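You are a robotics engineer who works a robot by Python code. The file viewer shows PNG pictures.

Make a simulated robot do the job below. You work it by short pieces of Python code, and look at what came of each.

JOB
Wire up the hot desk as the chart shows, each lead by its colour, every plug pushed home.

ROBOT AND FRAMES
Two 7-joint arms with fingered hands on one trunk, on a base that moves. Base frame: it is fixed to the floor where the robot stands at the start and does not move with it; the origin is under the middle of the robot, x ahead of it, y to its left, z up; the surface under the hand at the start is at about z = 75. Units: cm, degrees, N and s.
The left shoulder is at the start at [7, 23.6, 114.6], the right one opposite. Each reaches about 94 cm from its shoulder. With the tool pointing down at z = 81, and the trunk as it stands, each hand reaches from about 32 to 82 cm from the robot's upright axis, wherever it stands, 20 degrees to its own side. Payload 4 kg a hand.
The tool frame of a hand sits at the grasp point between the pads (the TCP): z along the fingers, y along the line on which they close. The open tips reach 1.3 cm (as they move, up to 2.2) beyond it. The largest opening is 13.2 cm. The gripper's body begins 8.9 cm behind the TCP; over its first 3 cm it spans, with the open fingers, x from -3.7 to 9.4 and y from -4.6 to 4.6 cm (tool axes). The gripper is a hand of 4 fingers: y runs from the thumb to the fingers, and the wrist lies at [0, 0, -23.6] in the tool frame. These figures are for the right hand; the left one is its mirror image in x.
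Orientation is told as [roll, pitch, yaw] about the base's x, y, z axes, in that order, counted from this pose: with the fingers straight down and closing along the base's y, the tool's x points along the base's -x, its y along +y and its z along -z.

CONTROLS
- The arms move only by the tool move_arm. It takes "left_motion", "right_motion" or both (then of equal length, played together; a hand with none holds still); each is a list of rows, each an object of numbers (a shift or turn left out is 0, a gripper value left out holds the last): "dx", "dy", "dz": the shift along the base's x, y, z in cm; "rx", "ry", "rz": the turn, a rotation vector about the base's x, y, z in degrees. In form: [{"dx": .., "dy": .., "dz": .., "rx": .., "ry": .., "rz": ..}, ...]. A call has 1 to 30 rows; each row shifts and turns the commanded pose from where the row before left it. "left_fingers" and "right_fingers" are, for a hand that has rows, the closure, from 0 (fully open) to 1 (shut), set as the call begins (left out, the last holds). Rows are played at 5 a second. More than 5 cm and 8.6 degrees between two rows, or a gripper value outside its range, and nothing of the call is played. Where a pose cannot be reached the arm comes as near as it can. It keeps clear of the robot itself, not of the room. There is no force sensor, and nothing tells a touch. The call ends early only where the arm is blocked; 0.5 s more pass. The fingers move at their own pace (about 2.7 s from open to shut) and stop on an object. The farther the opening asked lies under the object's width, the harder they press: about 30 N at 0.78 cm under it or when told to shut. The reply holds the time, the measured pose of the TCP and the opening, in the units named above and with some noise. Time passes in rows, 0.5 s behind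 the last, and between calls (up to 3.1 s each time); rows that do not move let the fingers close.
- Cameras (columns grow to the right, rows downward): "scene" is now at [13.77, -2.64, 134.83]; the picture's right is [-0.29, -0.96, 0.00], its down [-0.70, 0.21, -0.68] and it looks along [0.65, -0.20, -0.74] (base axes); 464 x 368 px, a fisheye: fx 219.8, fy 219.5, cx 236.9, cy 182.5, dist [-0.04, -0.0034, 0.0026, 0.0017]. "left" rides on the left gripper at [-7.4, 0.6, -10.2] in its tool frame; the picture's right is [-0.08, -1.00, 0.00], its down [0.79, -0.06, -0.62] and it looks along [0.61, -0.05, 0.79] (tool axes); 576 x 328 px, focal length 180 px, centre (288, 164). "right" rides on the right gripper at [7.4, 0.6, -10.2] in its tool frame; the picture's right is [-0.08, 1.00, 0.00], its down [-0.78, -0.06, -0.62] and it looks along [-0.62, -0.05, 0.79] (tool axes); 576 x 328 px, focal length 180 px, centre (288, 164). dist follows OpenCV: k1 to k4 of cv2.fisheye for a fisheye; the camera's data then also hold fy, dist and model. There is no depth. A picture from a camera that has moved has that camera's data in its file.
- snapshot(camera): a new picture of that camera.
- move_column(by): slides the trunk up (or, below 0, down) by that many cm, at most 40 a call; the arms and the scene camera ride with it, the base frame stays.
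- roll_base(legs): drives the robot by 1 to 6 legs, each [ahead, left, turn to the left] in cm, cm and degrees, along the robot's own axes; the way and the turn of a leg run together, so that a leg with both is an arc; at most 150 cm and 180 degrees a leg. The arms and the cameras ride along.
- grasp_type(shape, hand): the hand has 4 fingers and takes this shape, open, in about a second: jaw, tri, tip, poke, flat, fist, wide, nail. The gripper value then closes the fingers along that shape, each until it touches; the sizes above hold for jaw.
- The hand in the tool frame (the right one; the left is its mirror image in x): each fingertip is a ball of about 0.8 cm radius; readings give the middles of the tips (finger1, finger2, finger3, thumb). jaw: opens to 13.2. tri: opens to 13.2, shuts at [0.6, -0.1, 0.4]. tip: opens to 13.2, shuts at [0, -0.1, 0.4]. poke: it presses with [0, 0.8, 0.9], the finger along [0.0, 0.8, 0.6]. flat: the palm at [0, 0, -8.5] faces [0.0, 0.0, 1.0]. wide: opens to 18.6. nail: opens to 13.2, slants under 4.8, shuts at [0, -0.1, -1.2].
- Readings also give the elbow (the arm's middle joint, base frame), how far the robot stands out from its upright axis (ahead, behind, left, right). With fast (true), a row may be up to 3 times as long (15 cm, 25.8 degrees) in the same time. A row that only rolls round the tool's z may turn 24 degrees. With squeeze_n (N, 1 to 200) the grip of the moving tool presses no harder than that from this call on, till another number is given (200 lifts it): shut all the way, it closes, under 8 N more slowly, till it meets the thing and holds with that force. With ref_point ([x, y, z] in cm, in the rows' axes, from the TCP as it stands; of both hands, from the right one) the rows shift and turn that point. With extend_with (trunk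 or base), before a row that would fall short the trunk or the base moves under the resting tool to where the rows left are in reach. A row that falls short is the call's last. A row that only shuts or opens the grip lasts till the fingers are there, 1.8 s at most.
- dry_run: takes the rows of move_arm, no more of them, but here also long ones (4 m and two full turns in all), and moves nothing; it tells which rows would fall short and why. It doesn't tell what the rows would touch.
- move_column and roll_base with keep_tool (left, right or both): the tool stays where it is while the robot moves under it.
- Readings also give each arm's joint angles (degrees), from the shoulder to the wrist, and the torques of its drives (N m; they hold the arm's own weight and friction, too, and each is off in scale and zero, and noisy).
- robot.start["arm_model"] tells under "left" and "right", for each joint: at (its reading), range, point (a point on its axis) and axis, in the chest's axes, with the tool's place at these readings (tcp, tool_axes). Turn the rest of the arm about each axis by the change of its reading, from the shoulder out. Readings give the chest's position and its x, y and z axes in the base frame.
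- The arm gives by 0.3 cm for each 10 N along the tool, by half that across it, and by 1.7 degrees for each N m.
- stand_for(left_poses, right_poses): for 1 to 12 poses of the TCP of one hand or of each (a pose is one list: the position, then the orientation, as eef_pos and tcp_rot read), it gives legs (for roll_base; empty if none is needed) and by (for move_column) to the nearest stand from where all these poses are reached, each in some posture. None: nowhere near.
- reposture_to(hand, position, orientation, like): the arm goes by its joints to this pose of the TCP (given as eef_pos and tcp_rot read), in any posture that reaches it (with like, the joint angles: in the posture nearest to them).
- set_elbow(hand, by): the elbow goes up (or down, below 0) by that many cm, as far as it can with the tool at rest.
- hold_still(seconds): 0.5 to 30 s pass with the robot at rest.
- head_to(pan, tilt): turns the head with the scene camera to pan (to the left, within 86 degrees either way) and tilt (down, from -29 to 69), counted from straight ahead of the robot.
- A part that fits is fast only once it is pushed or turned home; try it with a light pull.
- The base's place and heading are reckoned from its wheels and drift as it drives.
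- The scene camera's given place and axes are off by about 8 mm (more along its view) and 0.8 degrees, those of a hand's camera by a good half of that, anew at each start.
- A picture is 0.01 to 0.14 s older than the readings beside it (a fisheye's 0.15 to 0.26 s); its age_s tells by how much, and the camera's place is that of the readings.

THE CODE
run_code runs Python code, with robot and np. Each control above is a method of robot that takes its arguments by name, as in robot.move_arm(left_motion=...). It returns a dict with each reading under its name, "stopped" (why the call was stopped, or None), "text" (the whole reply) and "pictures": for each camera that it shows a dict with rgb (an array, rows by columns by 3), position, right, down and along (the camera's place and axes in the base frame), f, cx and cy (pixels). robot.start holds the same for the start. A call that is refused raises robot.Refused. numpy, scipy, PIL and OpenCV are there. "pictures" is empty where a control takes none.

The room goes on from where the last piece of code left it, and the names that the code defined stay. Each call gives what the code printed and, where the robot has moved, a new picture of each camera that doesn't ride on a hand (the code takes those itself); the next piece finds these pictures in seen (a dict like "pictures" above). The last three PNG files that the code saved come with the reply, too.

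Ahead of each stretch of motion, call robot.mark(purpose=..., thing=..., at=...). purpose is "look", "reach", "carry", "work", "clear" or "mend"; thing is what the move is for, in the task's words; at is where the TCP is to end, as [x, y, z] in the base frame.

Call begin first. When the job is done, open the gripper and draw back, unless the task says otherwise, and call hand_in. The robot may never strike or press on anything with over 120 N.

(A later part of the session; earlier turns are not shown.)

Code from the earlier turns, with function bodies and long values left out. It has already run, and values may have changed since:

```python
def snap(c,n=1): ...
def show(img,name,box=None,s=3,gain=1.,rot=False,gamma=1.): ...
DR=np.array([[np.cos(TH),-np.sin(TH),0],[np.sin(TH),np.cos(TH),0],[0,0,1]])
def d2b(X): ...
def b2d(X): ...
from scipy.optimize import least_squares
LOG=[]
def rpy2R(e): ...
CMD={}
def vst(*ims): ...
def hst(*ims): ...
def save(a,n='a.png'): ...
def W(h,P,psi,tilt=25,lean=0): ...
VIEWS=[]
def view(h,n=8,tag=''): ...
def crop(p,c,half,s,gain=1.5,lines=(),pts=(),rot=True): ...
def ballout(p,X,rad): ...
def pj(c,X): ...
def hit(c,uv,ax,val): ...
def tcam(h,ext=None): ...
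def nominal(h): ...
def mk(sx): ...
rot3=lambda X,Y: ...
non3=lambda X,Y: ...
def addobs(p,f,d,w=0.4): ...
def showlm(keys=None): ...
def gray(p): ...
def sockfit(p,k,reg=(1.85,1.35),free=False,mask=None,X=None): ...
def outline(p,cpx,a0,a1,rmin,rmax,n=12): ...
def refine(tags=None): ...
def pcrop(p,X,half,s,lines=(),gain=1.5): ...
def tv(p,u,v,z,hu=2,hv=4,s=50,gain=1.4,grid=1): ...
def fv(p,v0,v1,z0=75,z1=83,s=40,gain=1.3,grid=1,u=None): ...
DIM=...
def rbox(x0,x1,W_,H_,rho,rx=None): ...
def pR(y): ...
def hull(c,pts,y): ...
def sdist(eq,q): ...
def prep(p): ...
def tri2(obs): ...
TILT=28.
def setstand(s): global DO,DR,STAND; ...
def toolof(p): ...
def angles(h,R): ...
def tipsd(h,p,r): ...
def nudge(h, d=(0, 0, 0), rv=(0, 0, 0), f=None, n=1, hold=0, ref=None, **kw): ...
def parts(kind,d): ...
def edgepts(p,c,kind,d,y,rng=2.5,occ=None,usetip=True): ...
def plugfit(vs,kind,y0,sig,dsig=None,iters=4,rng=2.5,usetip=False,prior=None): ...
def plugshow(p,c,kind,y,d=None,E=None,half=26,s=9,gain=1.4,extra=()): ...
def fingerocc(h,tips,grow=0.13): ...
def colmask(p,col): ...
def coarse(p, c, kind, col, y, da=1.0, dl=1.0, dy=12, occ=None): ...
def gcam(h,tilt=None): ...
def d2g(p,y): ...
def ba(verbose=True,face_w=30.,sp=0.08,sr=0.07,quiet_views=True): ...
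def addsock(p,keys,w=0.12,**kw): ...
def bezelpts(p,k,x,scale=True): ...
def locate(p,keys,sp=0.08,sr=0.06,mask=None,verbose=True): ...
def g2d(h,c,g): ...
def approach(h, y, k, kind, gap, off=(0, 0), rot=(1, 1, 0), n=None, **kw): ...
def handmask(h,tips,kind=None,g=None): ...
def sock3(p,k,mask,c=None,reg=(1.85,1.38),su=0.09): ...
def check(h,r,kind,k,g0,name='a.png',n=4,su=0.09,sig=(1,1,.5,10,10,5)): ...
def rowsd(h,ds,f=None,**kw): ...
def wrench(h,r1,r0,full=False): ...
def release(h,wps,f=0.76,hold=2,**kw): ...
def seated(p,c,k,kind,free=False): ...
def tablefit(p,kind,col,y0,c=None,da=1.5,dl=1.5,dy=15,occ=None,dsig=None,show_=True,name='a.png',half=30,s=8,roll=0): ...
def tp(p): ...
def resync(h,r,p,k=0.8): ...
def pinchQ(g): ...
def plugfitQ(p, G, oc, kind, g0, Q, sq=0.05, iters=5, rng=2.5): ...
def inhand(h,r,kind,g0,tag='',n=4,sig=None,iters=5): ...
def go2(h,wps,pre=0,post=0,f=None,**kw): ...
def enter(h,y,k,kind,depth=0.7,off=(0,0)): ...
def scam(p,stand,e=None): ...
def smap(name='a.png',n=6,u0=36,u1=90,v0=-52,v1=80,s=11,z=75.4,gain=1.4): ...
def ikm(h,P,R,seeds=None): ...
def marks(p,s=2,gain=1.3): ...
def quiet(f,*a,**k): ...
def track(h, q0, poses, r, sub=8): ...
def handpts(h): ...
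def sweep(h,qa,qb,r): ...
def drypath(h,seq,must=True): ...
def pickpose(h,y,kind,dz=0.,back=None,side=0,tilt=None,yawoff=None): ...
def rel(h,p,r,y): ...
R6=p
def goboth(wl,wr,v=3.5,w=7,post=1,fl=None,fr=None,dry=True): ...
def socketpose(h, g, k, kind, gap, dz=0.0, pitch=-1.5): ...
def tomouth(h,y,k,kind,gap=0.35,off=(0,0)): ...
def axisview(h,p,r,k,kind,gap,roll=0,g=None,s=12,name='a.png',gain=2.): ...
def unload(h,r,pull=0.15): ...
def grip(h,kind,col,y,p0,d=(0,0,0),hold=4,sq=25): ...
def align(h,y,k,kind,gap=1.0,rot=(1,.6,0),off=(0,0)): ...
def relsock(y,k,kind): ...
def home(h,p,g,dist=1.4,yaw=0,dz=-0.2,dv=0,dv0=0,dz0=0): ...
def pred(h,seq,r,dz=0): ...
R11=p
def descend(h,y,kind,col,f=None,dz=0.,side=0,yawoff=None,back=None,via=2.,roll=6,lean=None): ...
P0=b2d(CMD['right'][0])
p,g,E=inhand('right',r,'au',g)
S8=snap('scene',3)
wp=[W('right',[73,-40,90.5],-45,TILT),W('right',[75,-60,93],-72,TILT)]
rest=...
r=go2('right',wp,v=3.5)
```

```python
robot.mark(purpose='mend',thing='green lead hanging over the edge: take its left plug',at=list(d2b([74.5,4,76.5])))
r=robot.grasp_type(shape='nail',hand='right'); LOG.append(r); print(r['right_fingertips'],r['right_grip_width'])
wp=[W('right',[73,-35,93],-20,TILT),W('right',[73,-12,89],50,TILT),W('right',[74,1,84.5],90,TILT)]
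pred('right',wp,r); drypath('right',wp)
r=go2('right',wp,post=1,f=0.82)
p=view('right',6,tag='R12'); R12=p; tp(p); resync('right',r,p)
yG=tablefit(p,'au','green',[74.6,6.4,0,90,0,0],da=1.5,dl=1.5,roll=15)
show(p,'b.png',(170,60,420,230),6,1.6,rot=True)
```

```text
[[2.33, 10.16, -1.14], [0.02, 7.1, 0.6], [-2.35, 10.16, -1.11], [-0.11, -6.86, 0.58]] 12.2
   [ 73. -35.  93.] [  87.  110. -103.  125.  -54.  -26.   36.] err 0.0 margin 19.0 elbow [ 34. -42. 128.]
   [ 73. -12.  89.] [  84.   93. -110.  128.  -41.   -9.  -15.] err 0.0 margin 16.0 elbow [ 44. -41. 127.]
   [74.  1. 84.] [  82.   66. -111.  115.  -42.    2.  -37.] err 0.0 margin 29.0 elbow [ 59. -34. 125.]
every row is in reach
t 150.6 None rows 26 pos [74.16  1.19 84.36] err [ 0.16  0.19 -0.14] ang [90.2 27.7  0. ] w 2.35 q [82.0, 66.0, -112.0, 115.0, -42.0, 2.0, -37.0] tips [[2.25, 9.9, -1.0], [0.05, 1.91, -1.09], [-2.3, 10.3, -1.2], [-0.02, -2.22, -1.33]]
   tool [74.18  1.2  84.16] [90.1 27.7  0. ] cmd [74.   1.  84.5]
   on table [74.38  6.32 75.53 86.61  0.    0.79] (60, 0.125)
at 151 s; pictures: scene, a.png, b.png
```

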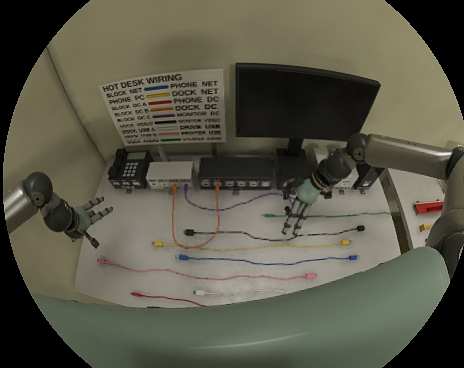

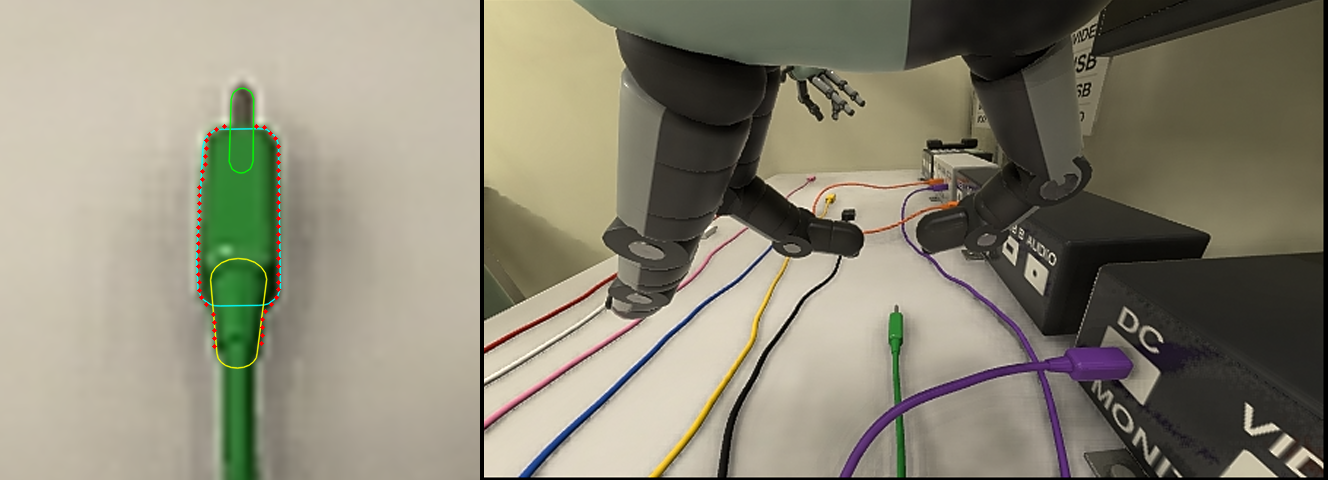

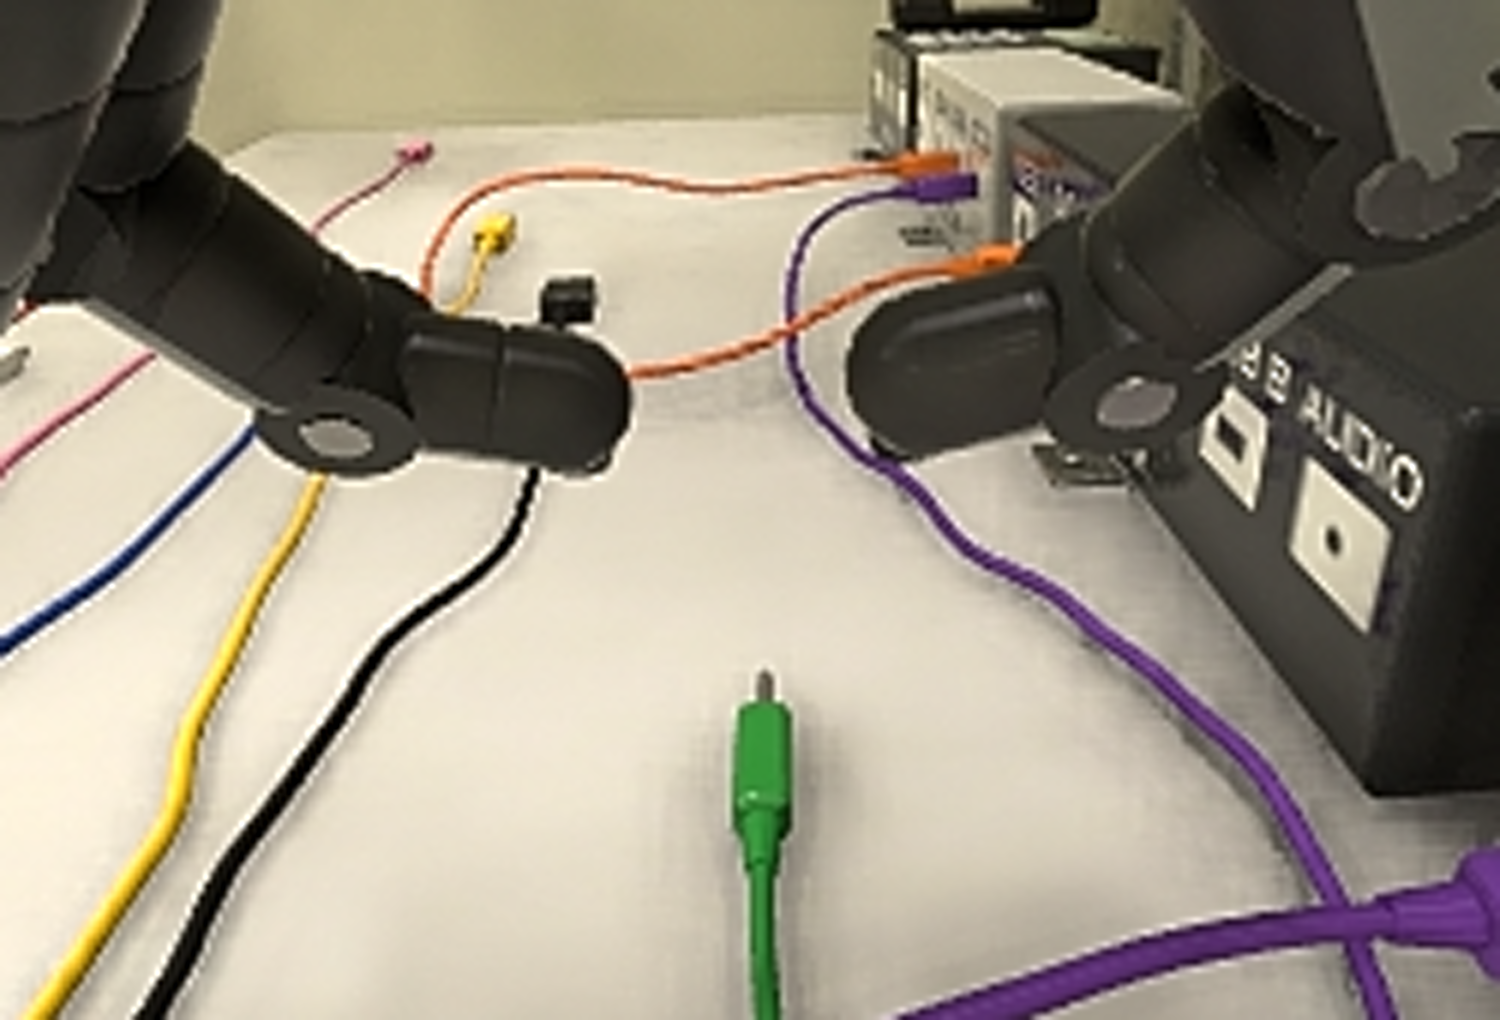

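```python
def pin(): t=np.radians(TILT); return np.array([0.45*np.sin(t),-0.45*np.cos(t)-0.05])
def pinchQ(g):
    a=pin(); return pR(g).T@(np.array([a[0],g[1]-np.sin(np.radians(g[3]))*(g[0]-a[0]),a[1]])-g[:3])
def plugfitQ(p,G,oc,kind,g0,Q,sq=0.05,iters=5,rng=2.5):
    x=np.array(g0,float); d=DIM[kind]; PP=parts(kind,d); prep(p); a=pin(); r0=x[5]
    for it in range(iters):
        e=edgepts(p,G,kind,d,x,rng if it<iters-2 else 1.6,oc,False)
        def f(z,raw=False):
            res=np.concatenate([sdist(hull(G,PP[pi],z)[1],e[e[:,2]==pi,:2])-z[6] for pi in (0,2) if (e[:,2]==pi).any()])
            if raw: return res
            q=z[:3]+pR(z)@Q
            return np.r_[res/0.35,np.repeat([(q[0]-a[0])/sq/1.5,(q[2]-a[1])/sq,(z[5]-r0)/5,z[6]/.2],9)/3]
        s=least_squares(f,np.r_[x,0],loss='cauchy',x_scale=[.1,.1,.1,2,2,2,.2]); x=s.x[:6]
    q=x[:3]+pR(x)@Q
    print('   in hand',x.round(2),'slip',(q[[0,2]]-a).round(2),'bias',s.x[6].round(2),len(e),np.median(abs(f(s.x,True))).round(2)); return x,e
r=robot.grasp_type(shape='tip',hand='right'); LOG.append(r)
TILT=16.
P,psi,t=pickpose('right',yG,'au',back=1.95)
r=go2('right',[W('right',P+[0,-0.6,5],psi,t,-2.5)],post=5,f=0.835,v=1.0)
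ZPICK=76.42
r,p,y=descend('right',yG,'au','green',dz=-0.15,back=1.95,lean=-2.5)
```

```text
t 154.2 None rows 11 pos [73.97  3.63 81.73] err [-0.19 -0.01  0.31] ang [89.5 16.1 -2.5] w 2.2 q [82.0, 54.0, -112.0, 116.0, -49.0, -12.0, -26.0] tips [[2.25, 9.72, -0.81], [0.03, 1.32, 0.41], [-2.3, 10.13, -1.16], [0.05, -2.07, 0.23]]
t 155.7 None rows 5 pos [74.13  4.2  76.45] err [-0.03 -0.05  0.18] ang [89.5 16.3 -2.3] w 2.3 q [75.0, 50.0, -113.0, 108.0, -43.0, -14.0, -31.0] tips [[2.37, 9.96, -1.05], [0.04, 1.88, 0.4], [-2.3, 10.13, -1.16], [0.01, -2.07, 0.38]]
   tool [74.16  4.18 76.51] [89.5 16.2 -2.3] cmd [74.17  4.25 76.27]
   plug [74.45  6.61 75.48 87.5   0.    0.59] (76, 0.153)
   tips rel. plug [[-5.36, 10.04, 0.97], [-2.43, 2.04, 0.56], [-0.92, 10.43, 2.38], [-2.27, -1.9, 0.74]]
at 156 s; pictures: scene, a.png
```

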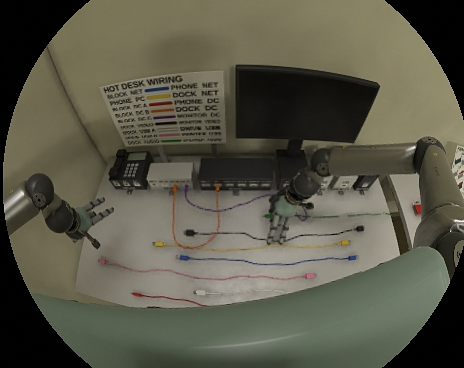

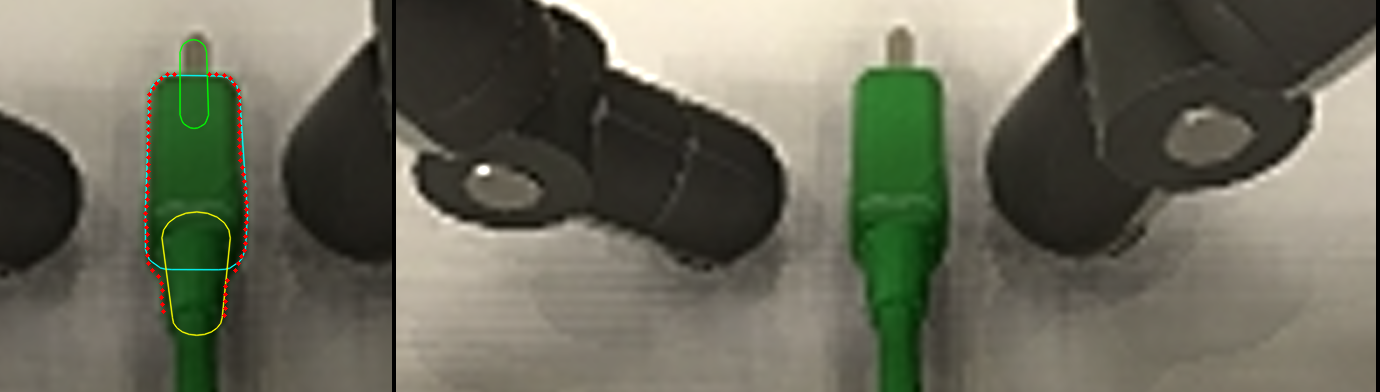

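```python
def tipov(h,p,tips,s=9):
    c=tcam(h); qq=dict(p); qq['position']=c[0]; qq['right'],qq['down'],qq['along']=c[1].T
    return crop(p,pj(c,[0,0,.2]),(58,22),s,1.6,[(ballout(qq,tips[1],0.79),(0,255,0)),(ballout(qq,tips[3],0.97),(0,255,0))],[(pj(c,tips[1]),(255,0,0)),(pj(c,tips[3]),(255,0,0))])
R13=p
save(vst(tipov('right',p,r['right_fingertips']),tipov('right',R11,[0,[-0.04,2.31,0.64],0,[-0.05,-2.42,0.31]]),tipov('right',R6,[0,[0,2.44,0.45],0,[0.04,-2.45,0.3]])))
```

```text
at 156 s; pictures: a.png
```

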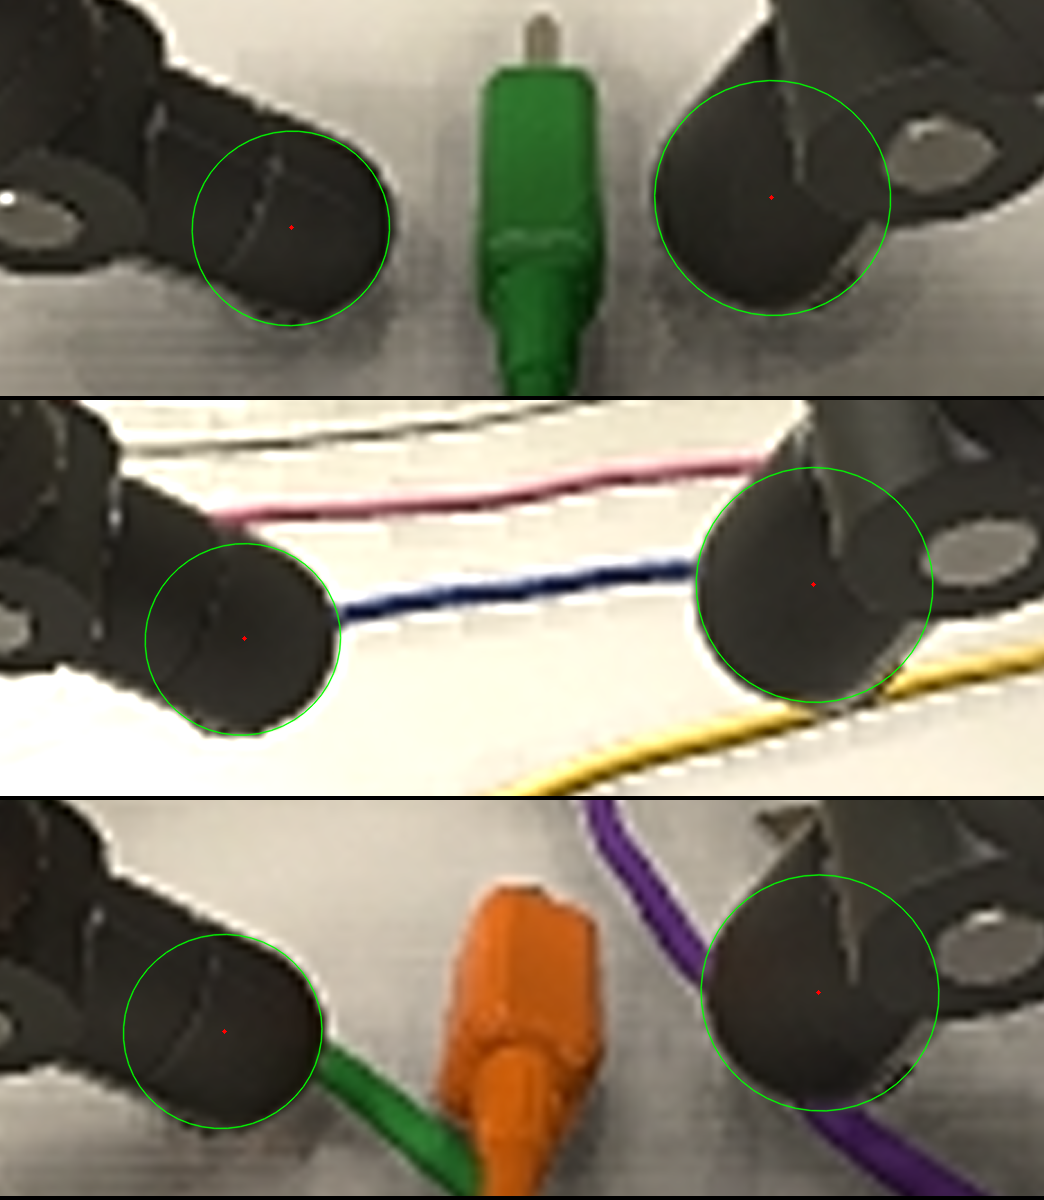

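```python
r=rowsd('right',[(0.05,0.2,0.12)])
r,p,g=grip('right','au','green',np.r_[y[:1],y[1]-0.25,y[2]+0.06,y[3:]],p,d=(0,0,0),sq=15)
```

```text
t 156.4 None pos [74.37  4.32 76.53] err [ 0.15 -0.13  0.14] ang [89.5 16.2 -2.3] w 2.14 tips [[2.37, 9.96, -1.05], [-0.07, 1.77, 0.48], [-2.3, 10.13, -1.16], [0.01, -2.07, 0.38]] tq [14.03, 3.46, 6.88, 0.96, 0.74, -0.19, -0.11]
t 158.7 None pos [74.15  4.41 76.56] err [-0.07 -0.04  0.17] ang [89.4 16.  -1.8] w 0.83 tips [[2.33, 8.91, -0.31], [0.01, 1.06, 0.43], [-2.24, 8.44, 0.13], [-0.12, -1.3, 0.29]] tq [15.66, 3.47, 7.23, -0.41, 0.68, -0.63, -0.18]
   grip [ 2.02 -0.1  -0.97 -3.49 -0.53  2.39] (38, 0.193) Q [-1.89  0.02  0.5 ]
at 159 s; pictures: scene, a.png
```

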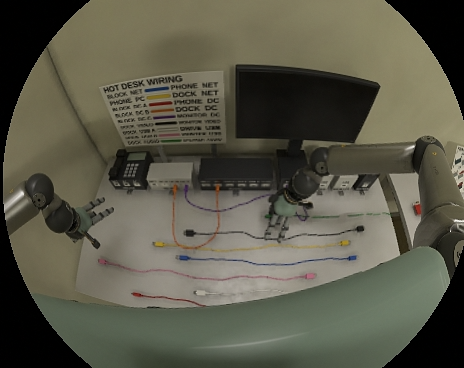

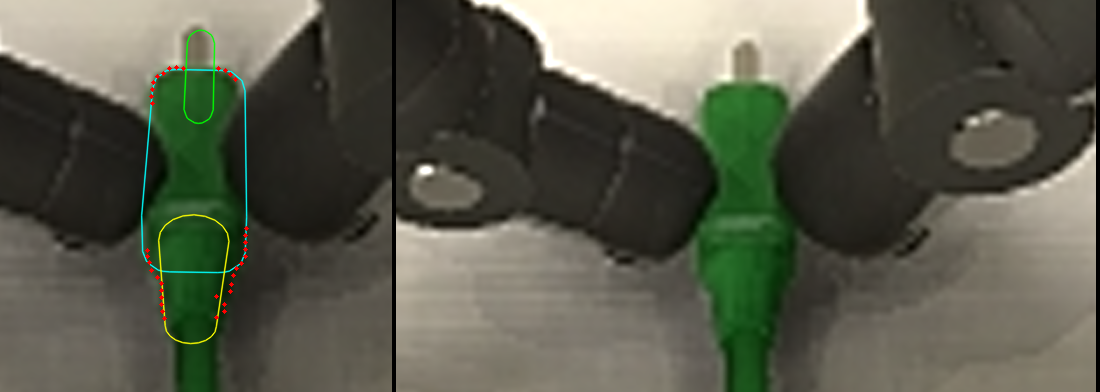

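```python
ps=smap('a.png'); show(ps['rgb'],'b.png',s=2,gain=1.3); pv=view('right',4); show(pv['rgb'],'c.png',s=2,gain=1.4)
```

```text
at 159 s; pictures: a.png, b.png, c.png
```

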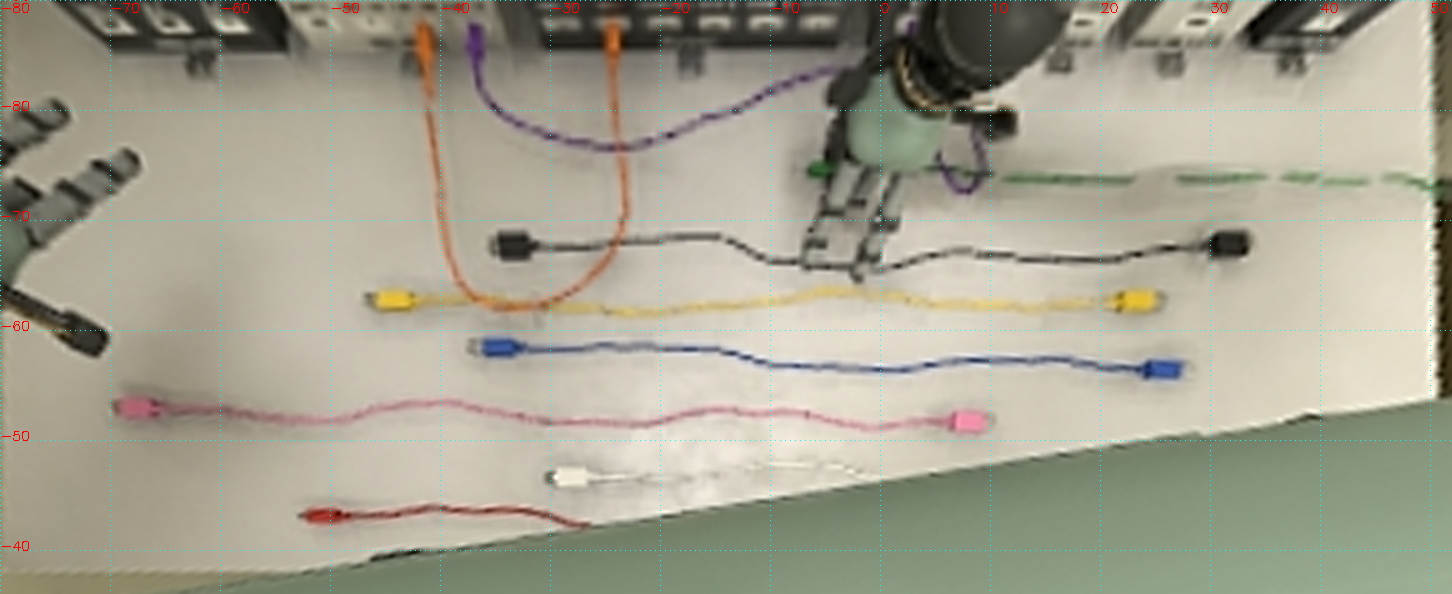

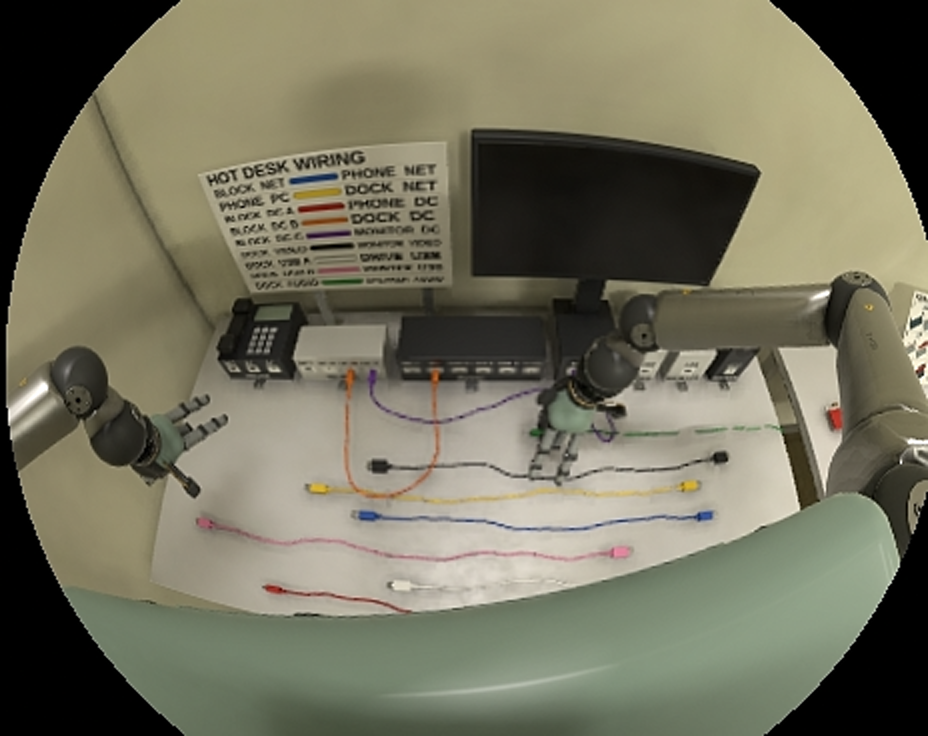

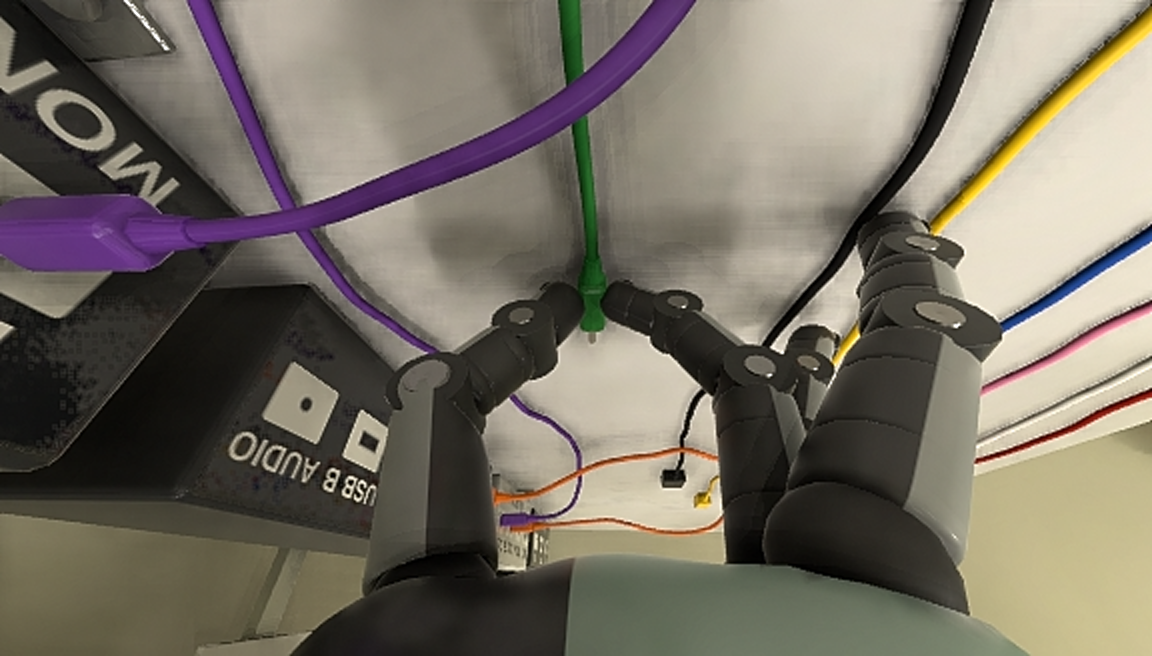

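```python
h='right'; r0=LOG[-1]
print(b2d(CMD[h][0]), r0['clock'], r0['right_joint angles'], r0['chest position'])
for end,psi in [((60,44,85),90),((56,42,85),90),((52,40,84),95),((60,44,85),75)]:
    seq=[W(h,(73.8,6,79.5),89.5,16,-2.5),W(h,(69,19,84.5),psi,16,-2.5),W(h,end,psi,16,-2.5)]
    drypath(h,seq,must=False); pred(h,seq,r0)
print(socketpose(h,g,'dkAU','au',4.0))
```

```text
[74.21740679  4.44557895 76.39      ] 158.7 [75.2, 49.5, -113.2, 107.8, -43.6, -13.4, -30.3] [30.96, 2.45, 128.5]
every row is in reach
   [74.  6. 80.] [  78.   49. -112.  111.  -47.  -14.  -26.] err 0.0 margin 33.0 elbow [ 66. -27. 122.]
   [69. 19. 84.] [  81.   30. -106.  116.  -57.  -19.   -2.] err 0.0 margin 27.0 elbow [ 71. -17. 123.]
   [60. 44. 85.] [  77.  -14. -102.   86.  -65.  -19.   14.] err 0.0 margin 9.0 elbow [ 68.   9. 121.]
every row is in reach
   [74.  6. 80.] [  78.   49. -112.  111.  -47.  -14.  -26.] err 0.0 margin 33.0 elbow [ 66. -27. 122.]
   [69. 19. 84.] [  81.   30. -106.  116.  -57.  -19.   -2.] err 0.0 margin 27.0 elbow [ 71. -17. 123.]
   [56. 42. 85.] [  76.  -13. -103.   94.  -67.  -23.   22.] err 0.0 margin 10.0 elbow [ 68.   9. 120.]
every row is in reach
   [74.  6. 80.] [  78.   49. -112.  111.  -47.  -14.  -26.] err 0.0 margin 33.0 elbow [ 66. -27. 122.]
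   [69. 19. 84.] [  81.   30. -107.  115.  -57.  -17.   -8.] err 0.0 margin 27.0 elbow [ 71. -17. 123.]
   [52. 40. 84.] [  74.  -13. -105.  100.  -67.  -26.   22.] err 0.0 margin 10.0 elbow [ 68.   9. 119.]
every row is in reach
   [74.  6. 80.] [  78.   49. -112.  111.  -47.  -14.  -26.] err 0.0 margin 33.0 elbow [ 66. -27. 122.]
   [69. 19. 84.] [  79.   29. -105.  117.  -60.  -25.   16.] err 0.0 margin 24.0 elbow [ 71. -16. 122.]
   [60. 44. 85.] [  76.  -16. -102.   86.  -68.  -23.   31.] err 0.0 margin 7.0 elbow [ 67.  10. 120.]
(array([77.91065135,  6.1907593 , 80.21461917]), np.float64(3.4866378907448214), 14.5)
at 159 s; pictures: scene
```

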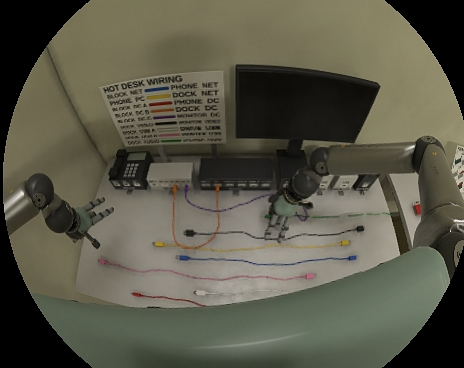

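```python
robot.mark(purpose='mend',thing='green lead',at=list(d2b((62,42,85))))
seq=[W(h,(73.8,6,79.3),89.5,16,-2.5),W(h,(69.5,19,84.5),87,16,-2.5),W(h,(62,42,85),82,16,-2.5)]
drypath(h,seq)
r=go2(h,seq,v=3.5)
p,g1,E=inhand(h,r,'au',g)
save(hst(plugshow(p,gcam(h),'au',g1,None,E,half=28,s=7),crop(p,pj(gcam(h),[0,0,-.5]),(50,28),7,1.7)),'b.png')
ps=smap('a.png',n=3)
```

```text
every row is in reach
t 162.0 None rows 14 pos [62.   41.99 85.15] err [-0.   -0.01  0.15] ang [82.1 16.  -2.6] w 0.0 q [78.0, -10.0, -102.0, 90.0, -66.0, -21.0, 23.0] tips [[2.31, 8.05, 0.27], [-0.05, 0.43, 0.53], [-2.25, 8.19, 0.2], [-0.05, -0.8, 0.34]]
   in hand [ 2.100e-01  5.000e-02  1.480e+00  5.204e+01 -1.012e+02  2.090e+00] slip [0.01 0.01] bias 0.03 3 0.11
at 162 s; pictures: scene, b.png, a.png
```

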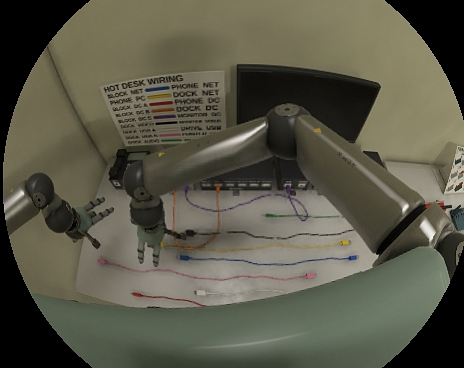

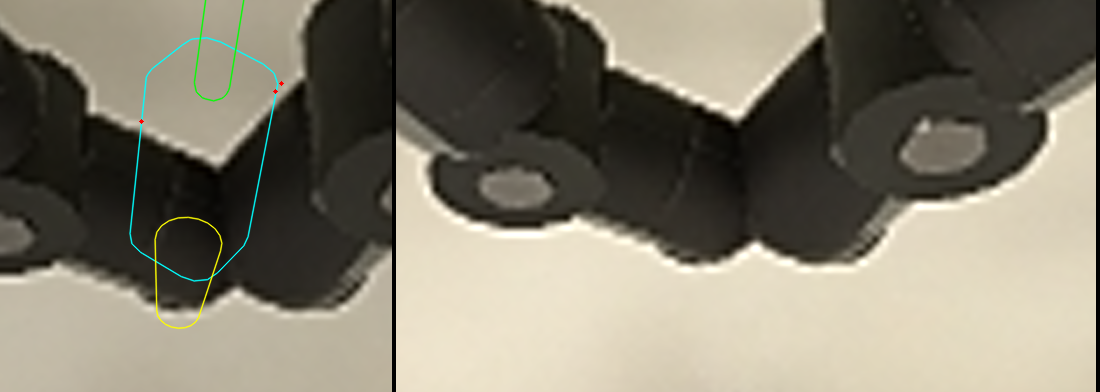

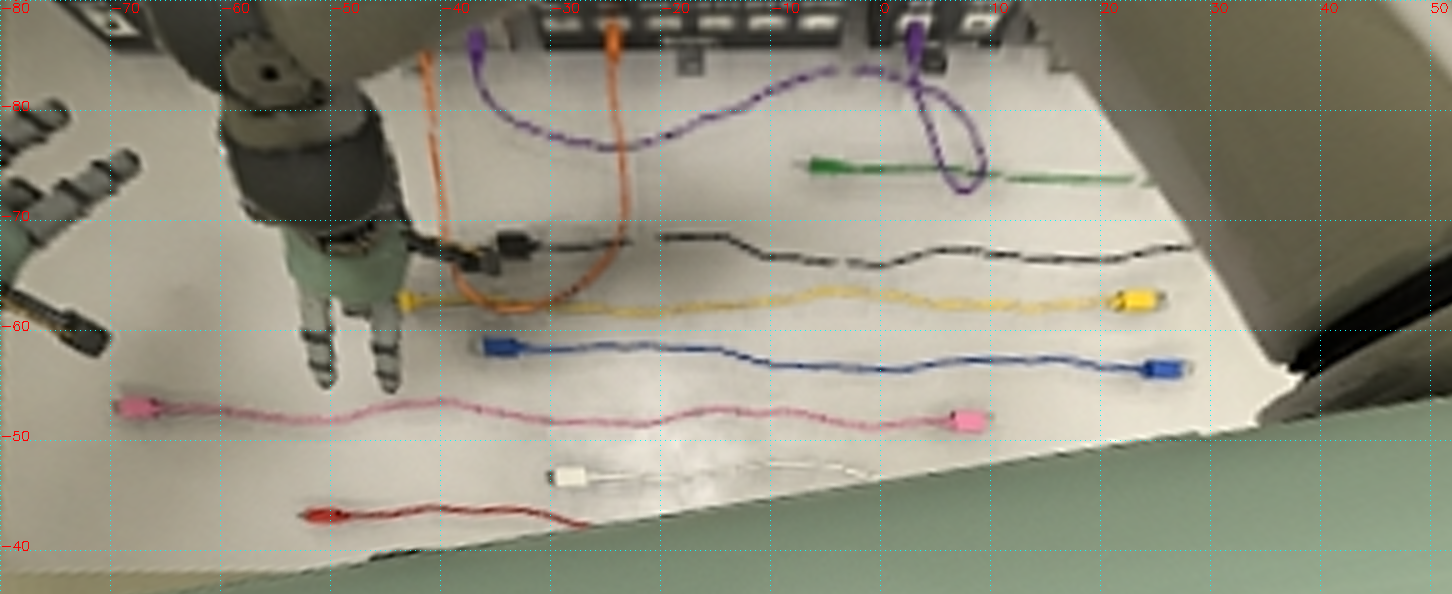

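```python
import linecache
keys=[k for k in linecache.cache if k.startswith('<')]
print(len(keys), keys[-5:])
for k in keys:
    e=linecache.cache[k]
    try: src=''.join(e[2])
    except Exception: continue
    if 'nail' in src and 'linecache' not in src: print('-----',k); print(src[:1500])
for i,x in enumerate(LOG[-32:]):
    print(i,x['clock'],b2d(x['right_eef_pos']).round(2),angles('right',DR.T@rpy2R(x['right_tcp_rot'])).round(1),x['right_grip_width'],x['right_fingertips'][1],x['right_fingertips'][3])
save(crop(pv,pj(gcam('right'),[0,0,-.5]),(45,32),13,1.8),'a.png')
```

```text
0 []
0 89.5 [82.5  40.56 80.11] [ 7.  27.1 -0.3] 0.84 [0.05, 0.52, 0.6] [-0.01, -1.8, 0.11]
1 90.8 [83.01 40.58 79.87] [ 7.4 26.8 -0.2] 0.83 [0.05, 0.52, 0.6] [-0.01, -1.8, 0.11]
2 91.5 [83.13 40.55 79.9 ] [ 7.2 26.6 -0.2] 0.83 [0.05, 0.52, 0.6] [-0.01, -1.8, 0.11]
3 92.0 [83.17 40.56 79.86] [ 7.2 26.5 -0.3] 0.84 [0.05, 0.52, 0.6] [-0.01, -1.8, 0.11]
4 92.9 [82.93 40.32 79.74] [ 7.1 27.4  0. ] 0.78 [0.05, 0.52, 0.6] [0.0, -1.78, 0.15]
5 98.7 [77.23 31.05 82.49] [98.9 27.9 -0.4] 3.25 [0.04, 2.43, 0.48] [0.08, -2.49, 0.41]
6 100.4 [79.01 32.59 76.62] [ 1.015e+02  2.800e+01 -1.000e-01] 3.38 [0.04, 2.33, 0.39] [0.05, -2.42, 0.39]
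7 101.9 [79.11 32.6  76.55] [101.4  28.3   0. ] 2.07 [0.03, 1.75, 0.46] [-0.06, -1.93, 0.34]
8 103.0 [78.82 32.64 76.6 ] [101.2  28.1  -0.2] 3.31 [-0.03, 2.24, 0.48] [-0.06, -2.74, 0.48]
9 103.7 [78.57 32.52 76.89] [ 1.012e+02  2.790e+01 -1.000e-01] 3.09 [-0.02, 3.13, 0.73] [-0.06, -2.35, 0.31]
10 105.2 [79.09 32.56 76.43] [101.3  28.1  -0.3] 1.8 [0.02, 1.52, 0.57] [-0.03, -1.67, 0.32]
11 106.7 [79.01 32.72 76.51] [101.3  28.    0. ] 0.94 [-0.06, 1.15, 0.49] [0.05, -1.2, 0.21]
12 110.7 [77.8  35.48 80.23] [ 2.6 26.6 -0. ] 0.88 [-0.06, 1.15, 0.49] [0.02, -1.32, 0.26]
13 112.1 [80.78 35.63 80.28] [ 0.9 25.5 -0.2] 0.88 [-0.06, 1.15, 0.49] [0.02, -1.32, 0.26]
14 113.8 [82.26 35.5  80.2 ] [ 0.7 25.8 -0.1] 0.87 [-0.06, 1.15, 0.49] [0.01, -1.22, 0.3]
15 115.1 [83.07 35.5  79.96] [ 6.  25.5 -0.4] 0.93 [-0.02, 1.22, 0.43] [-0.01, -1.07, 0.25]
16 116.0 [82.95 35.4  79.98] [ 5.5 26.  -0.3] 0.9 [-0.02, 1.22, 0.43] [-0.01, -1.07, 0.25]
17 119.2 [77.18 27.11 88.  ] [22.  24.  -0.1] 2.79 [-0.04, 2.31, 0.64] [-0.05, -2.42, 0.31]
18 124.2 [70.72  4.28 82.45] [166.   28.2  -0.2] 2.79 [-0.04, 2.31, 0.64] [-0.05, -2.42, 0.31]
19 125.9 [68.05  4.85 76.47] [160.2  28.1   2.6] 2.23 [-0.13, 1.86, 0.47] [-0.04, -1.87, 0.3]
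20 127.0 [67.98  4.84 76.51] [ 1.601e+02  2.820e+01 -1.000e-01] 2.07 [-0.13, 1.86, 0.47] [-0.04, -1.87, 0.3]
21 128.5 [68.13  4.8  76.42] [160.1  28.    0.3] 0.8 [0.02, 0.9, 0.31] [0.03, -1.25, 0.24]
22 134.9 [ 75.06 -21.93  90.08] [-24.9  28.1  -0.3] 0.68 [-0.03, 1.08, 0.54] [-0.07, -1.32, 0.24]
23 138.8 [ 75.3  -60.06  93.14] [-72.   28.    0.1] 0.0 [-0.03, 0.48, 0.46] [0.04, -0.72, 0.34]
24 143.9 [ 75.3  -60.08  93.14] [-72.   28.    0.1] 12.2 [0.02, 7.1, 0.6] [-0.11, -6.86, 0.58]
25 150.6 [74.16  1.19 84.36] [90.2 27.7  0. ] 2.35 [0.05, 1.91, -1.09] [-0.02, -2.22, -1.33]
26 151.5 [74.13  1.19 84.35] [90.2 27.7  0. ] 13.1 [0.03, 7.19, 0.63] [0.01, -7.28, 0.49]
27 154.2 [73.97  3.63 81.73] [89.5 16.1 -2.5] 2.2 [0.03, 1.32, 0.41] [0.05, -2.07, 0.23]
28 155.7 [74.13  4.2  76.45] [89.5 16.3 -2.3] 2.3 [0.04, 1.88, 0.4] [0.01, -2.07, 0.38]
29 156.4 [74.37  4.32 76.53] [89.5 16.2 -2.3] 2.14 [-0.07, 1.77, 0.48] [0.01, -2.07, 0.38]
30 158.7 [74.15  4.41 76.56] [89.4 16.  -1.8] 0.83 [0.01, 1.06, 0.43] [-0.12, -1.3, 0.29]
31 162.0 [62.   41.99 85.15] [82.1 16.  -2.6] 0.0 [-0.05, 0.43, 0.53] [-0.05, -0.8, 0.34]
at 162 s; pictures: a.png
```

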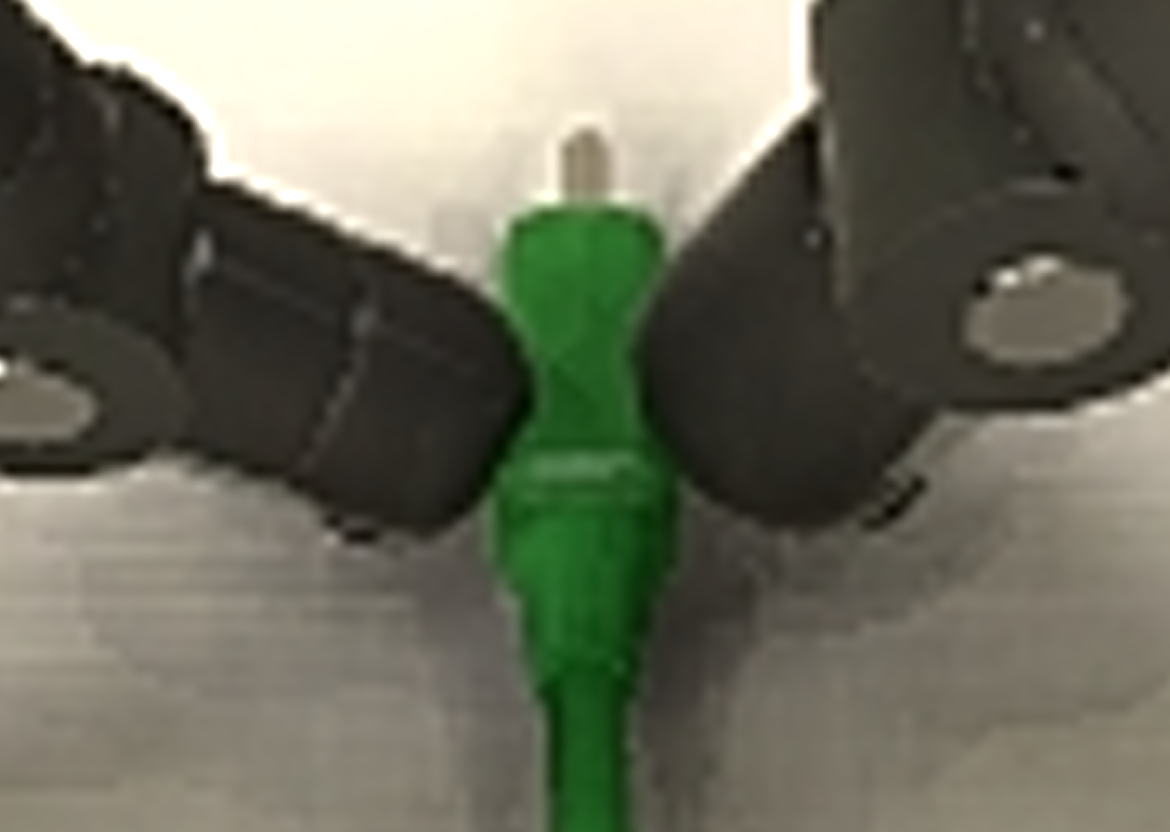

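```python
x=LOG[-32:][25]; print(x['text'])
print([(i,v_.get('tag'),v_['h'],toolof(v_)[0].round(1).tolist()) for i,v_ in enumerate(VIEWS)][-14:])
print(robot.start.keys())
```

```text
clock: 150.6
left_eef_pos: [78.21, 36.51, 91.89]
left_tcp_rot: [0.2, 25.0, -145.4]
left_grip_width: 3.48
left_shape: tip
left_fingertips: [[-2.3, 10.32, -1.18], [0.03, 2.44, 0.51], [2.21, 10.29, -1.19], [0.01, -2.72, 0.36]]
left_joint angles: [87.3, 80.4, -102.7, 134.9, -84.2, -35.9, 102.0]
left_joint torques: [10.5, -0.98, 8.51, 2.97, 0.23, -0.37, 0.12]
left_elbow: [57.86, 54.99, 126.82]
right_eef_pos: [69.2, -27.12, 84.36]
right_tcp_rot: [0.0, -27.7, 69.5]
right_grip_width: 2.35
right_shape: nail
right_fingertips: [[2.25, 9.9, -1.0], [0.05, 1.91, -1.09], [-2.3, 10.3, -1.2], [-0.02, -2.22, -1.33]]
right_joint angles: [82.3, 65.5, -111.5, 115.2, -42.2, 1.6, -36.9]
right_joint torques: [12.59, 2.86, 8.11, 0.59, 0.95, 0.24, -0.11]
right_elbow: [43.1, -55.16, 124.56]
right joints allow a turn about the tool's z of: [210.0, -140.0]
trunk travel left (down, up): [-76.0, 18.0]
robot x, y, heading: [30.6, 2.29, -11.9]
stands out: [51.0, 28.8, 64.5, 61.6]
chest position: [31.03, 2.27, 127.99]
chest axes: [[0.9788, -0.2049, -0.0026], [0.2049, 0.9788, -0.0002], [0.0026, -0.0003, 1.0]]
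head pan, tilt: [-8.9, 55.9]
[(51, '', 'right', [80.8, 35.7, 80.3]), (52, '', 'right', [82.2, 35.5, 80.1]), (53, '', 'right', [82.9, 35.5, 79.9]), (54, 'R10', 'right', [77.3, 27.0, 87.8]), (55, 'R11', 'right', [70.8, 4.2, 82.5]), (56, '', 'right', [67.9, 4.8, 76.6]), (57, '', 'right', [67.9, 4.9, 76.5]), (58, '', 'right', [68.1, 4.8, 76.5]), (59, '', 'right', [75.0, -21.9, 90.0]), (60, 'R12', 'right', [74.2, 1.2, 84.2]), (61, '', 'right', [74.2, 4.2, 76.5]), (62, '', 'right', [74.2, 4.4, 76.5]), (63, '', 'right', [74.2, 4.4, 76.5]), (64, '', 'right', [61.9, 42.0, 85.2])]
dict_keys(['stopped', 'text', 'clock', 'left_eef_pos', 'left_tcp_rot', 'left_grip_width', 'left_shape', 'left_fingertips', 'left_joint angles', 'left_joint torques', 'left_elbow', 'right_eef_pos', 'right_tcp_rot', 'right_grip_width', 'right_shape', 'right_fingertips', 'right_joint angles', 'right_joint torques', 'right_elbow', 'trunk travel left (down, up)', 'robot x, y, heading', 'stands out', 'chest position', 'chest axes', 'head pan, tilt', 'pictures', 'arm_model'])
at 162 s; pictures: none, as the robot has not moved
```

```python
c=tcam('right')
a=crop(VIEWS[60],pj(c,[0,0,-1.5]),(75,45),7,2.2); b=crop(VIEWS[61],pj(c,[0,0,-0.5]),(75,45),7,2.2)
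save(vst(a,b),'a.png')
show(VIEWS[60]['rgb'],'b.png',s=2,gain=1.5)
for x in LOG[-32:][26:]: print(x['clock'],x['right_fingertips'],x['right_joint torques'])
```

```text
151.5 [[2.24, 10.24, -1.29], [0.03, 7.19, 0.63], [-2.3, 10.3, -1.2], [0.01, -7.28, 0.49]] [13.4, 3.37, 8.04, 0.63, 0.78, 0.2, -0.05]
154.2 [[2.25, 9.72, -0.81], [0.03, 1.32, 0.41], [-2.3, 10.13, -1.16], [0.05, -2.07, 0.23]] [14.71, 3.35, 7.83, 0.5, 0.6, 0.01, -0.12]
155.7 [[2.37, 9.96, -1.05], [0.04, 1.88, 0.4], [-2.3, 10.13, -1.16], [0.01, -2.07, 0.38]] [13.76, 3.48, 6.06, -0.4, 0.38, -0.56, -0.12]
156.4 [[2.37, 9.96, -1.05], [-0.07, 1.77, 0.48], [-2.3, 10.13, -1.16], [0.01, -2.07, 0.38]] [14.03, 3.46, 6.88, 0.96, 0.74, -0.19, -0.11]
158.7 [[2.33, 8.91, -0.31], [0.01, 1.06, 0.43], [-2.24, 8.44, 0.13], [-0.12, -1.3, 0.29]] [15.66, 3.47, 7.23, -0.41, 0.68, -0.63, -0.18]
162.0 [[2.31, 8.05, 0.27], [-0.05, 0.43, 0.53], [-2.25, 8.19, 0.2], [-0.05, -0.8, 0.34]] [16.21, -0.62, 9.66, -0.07, 0.69, -0.19, -0.13]
at 162 s; pictures: a.png, b.png
```

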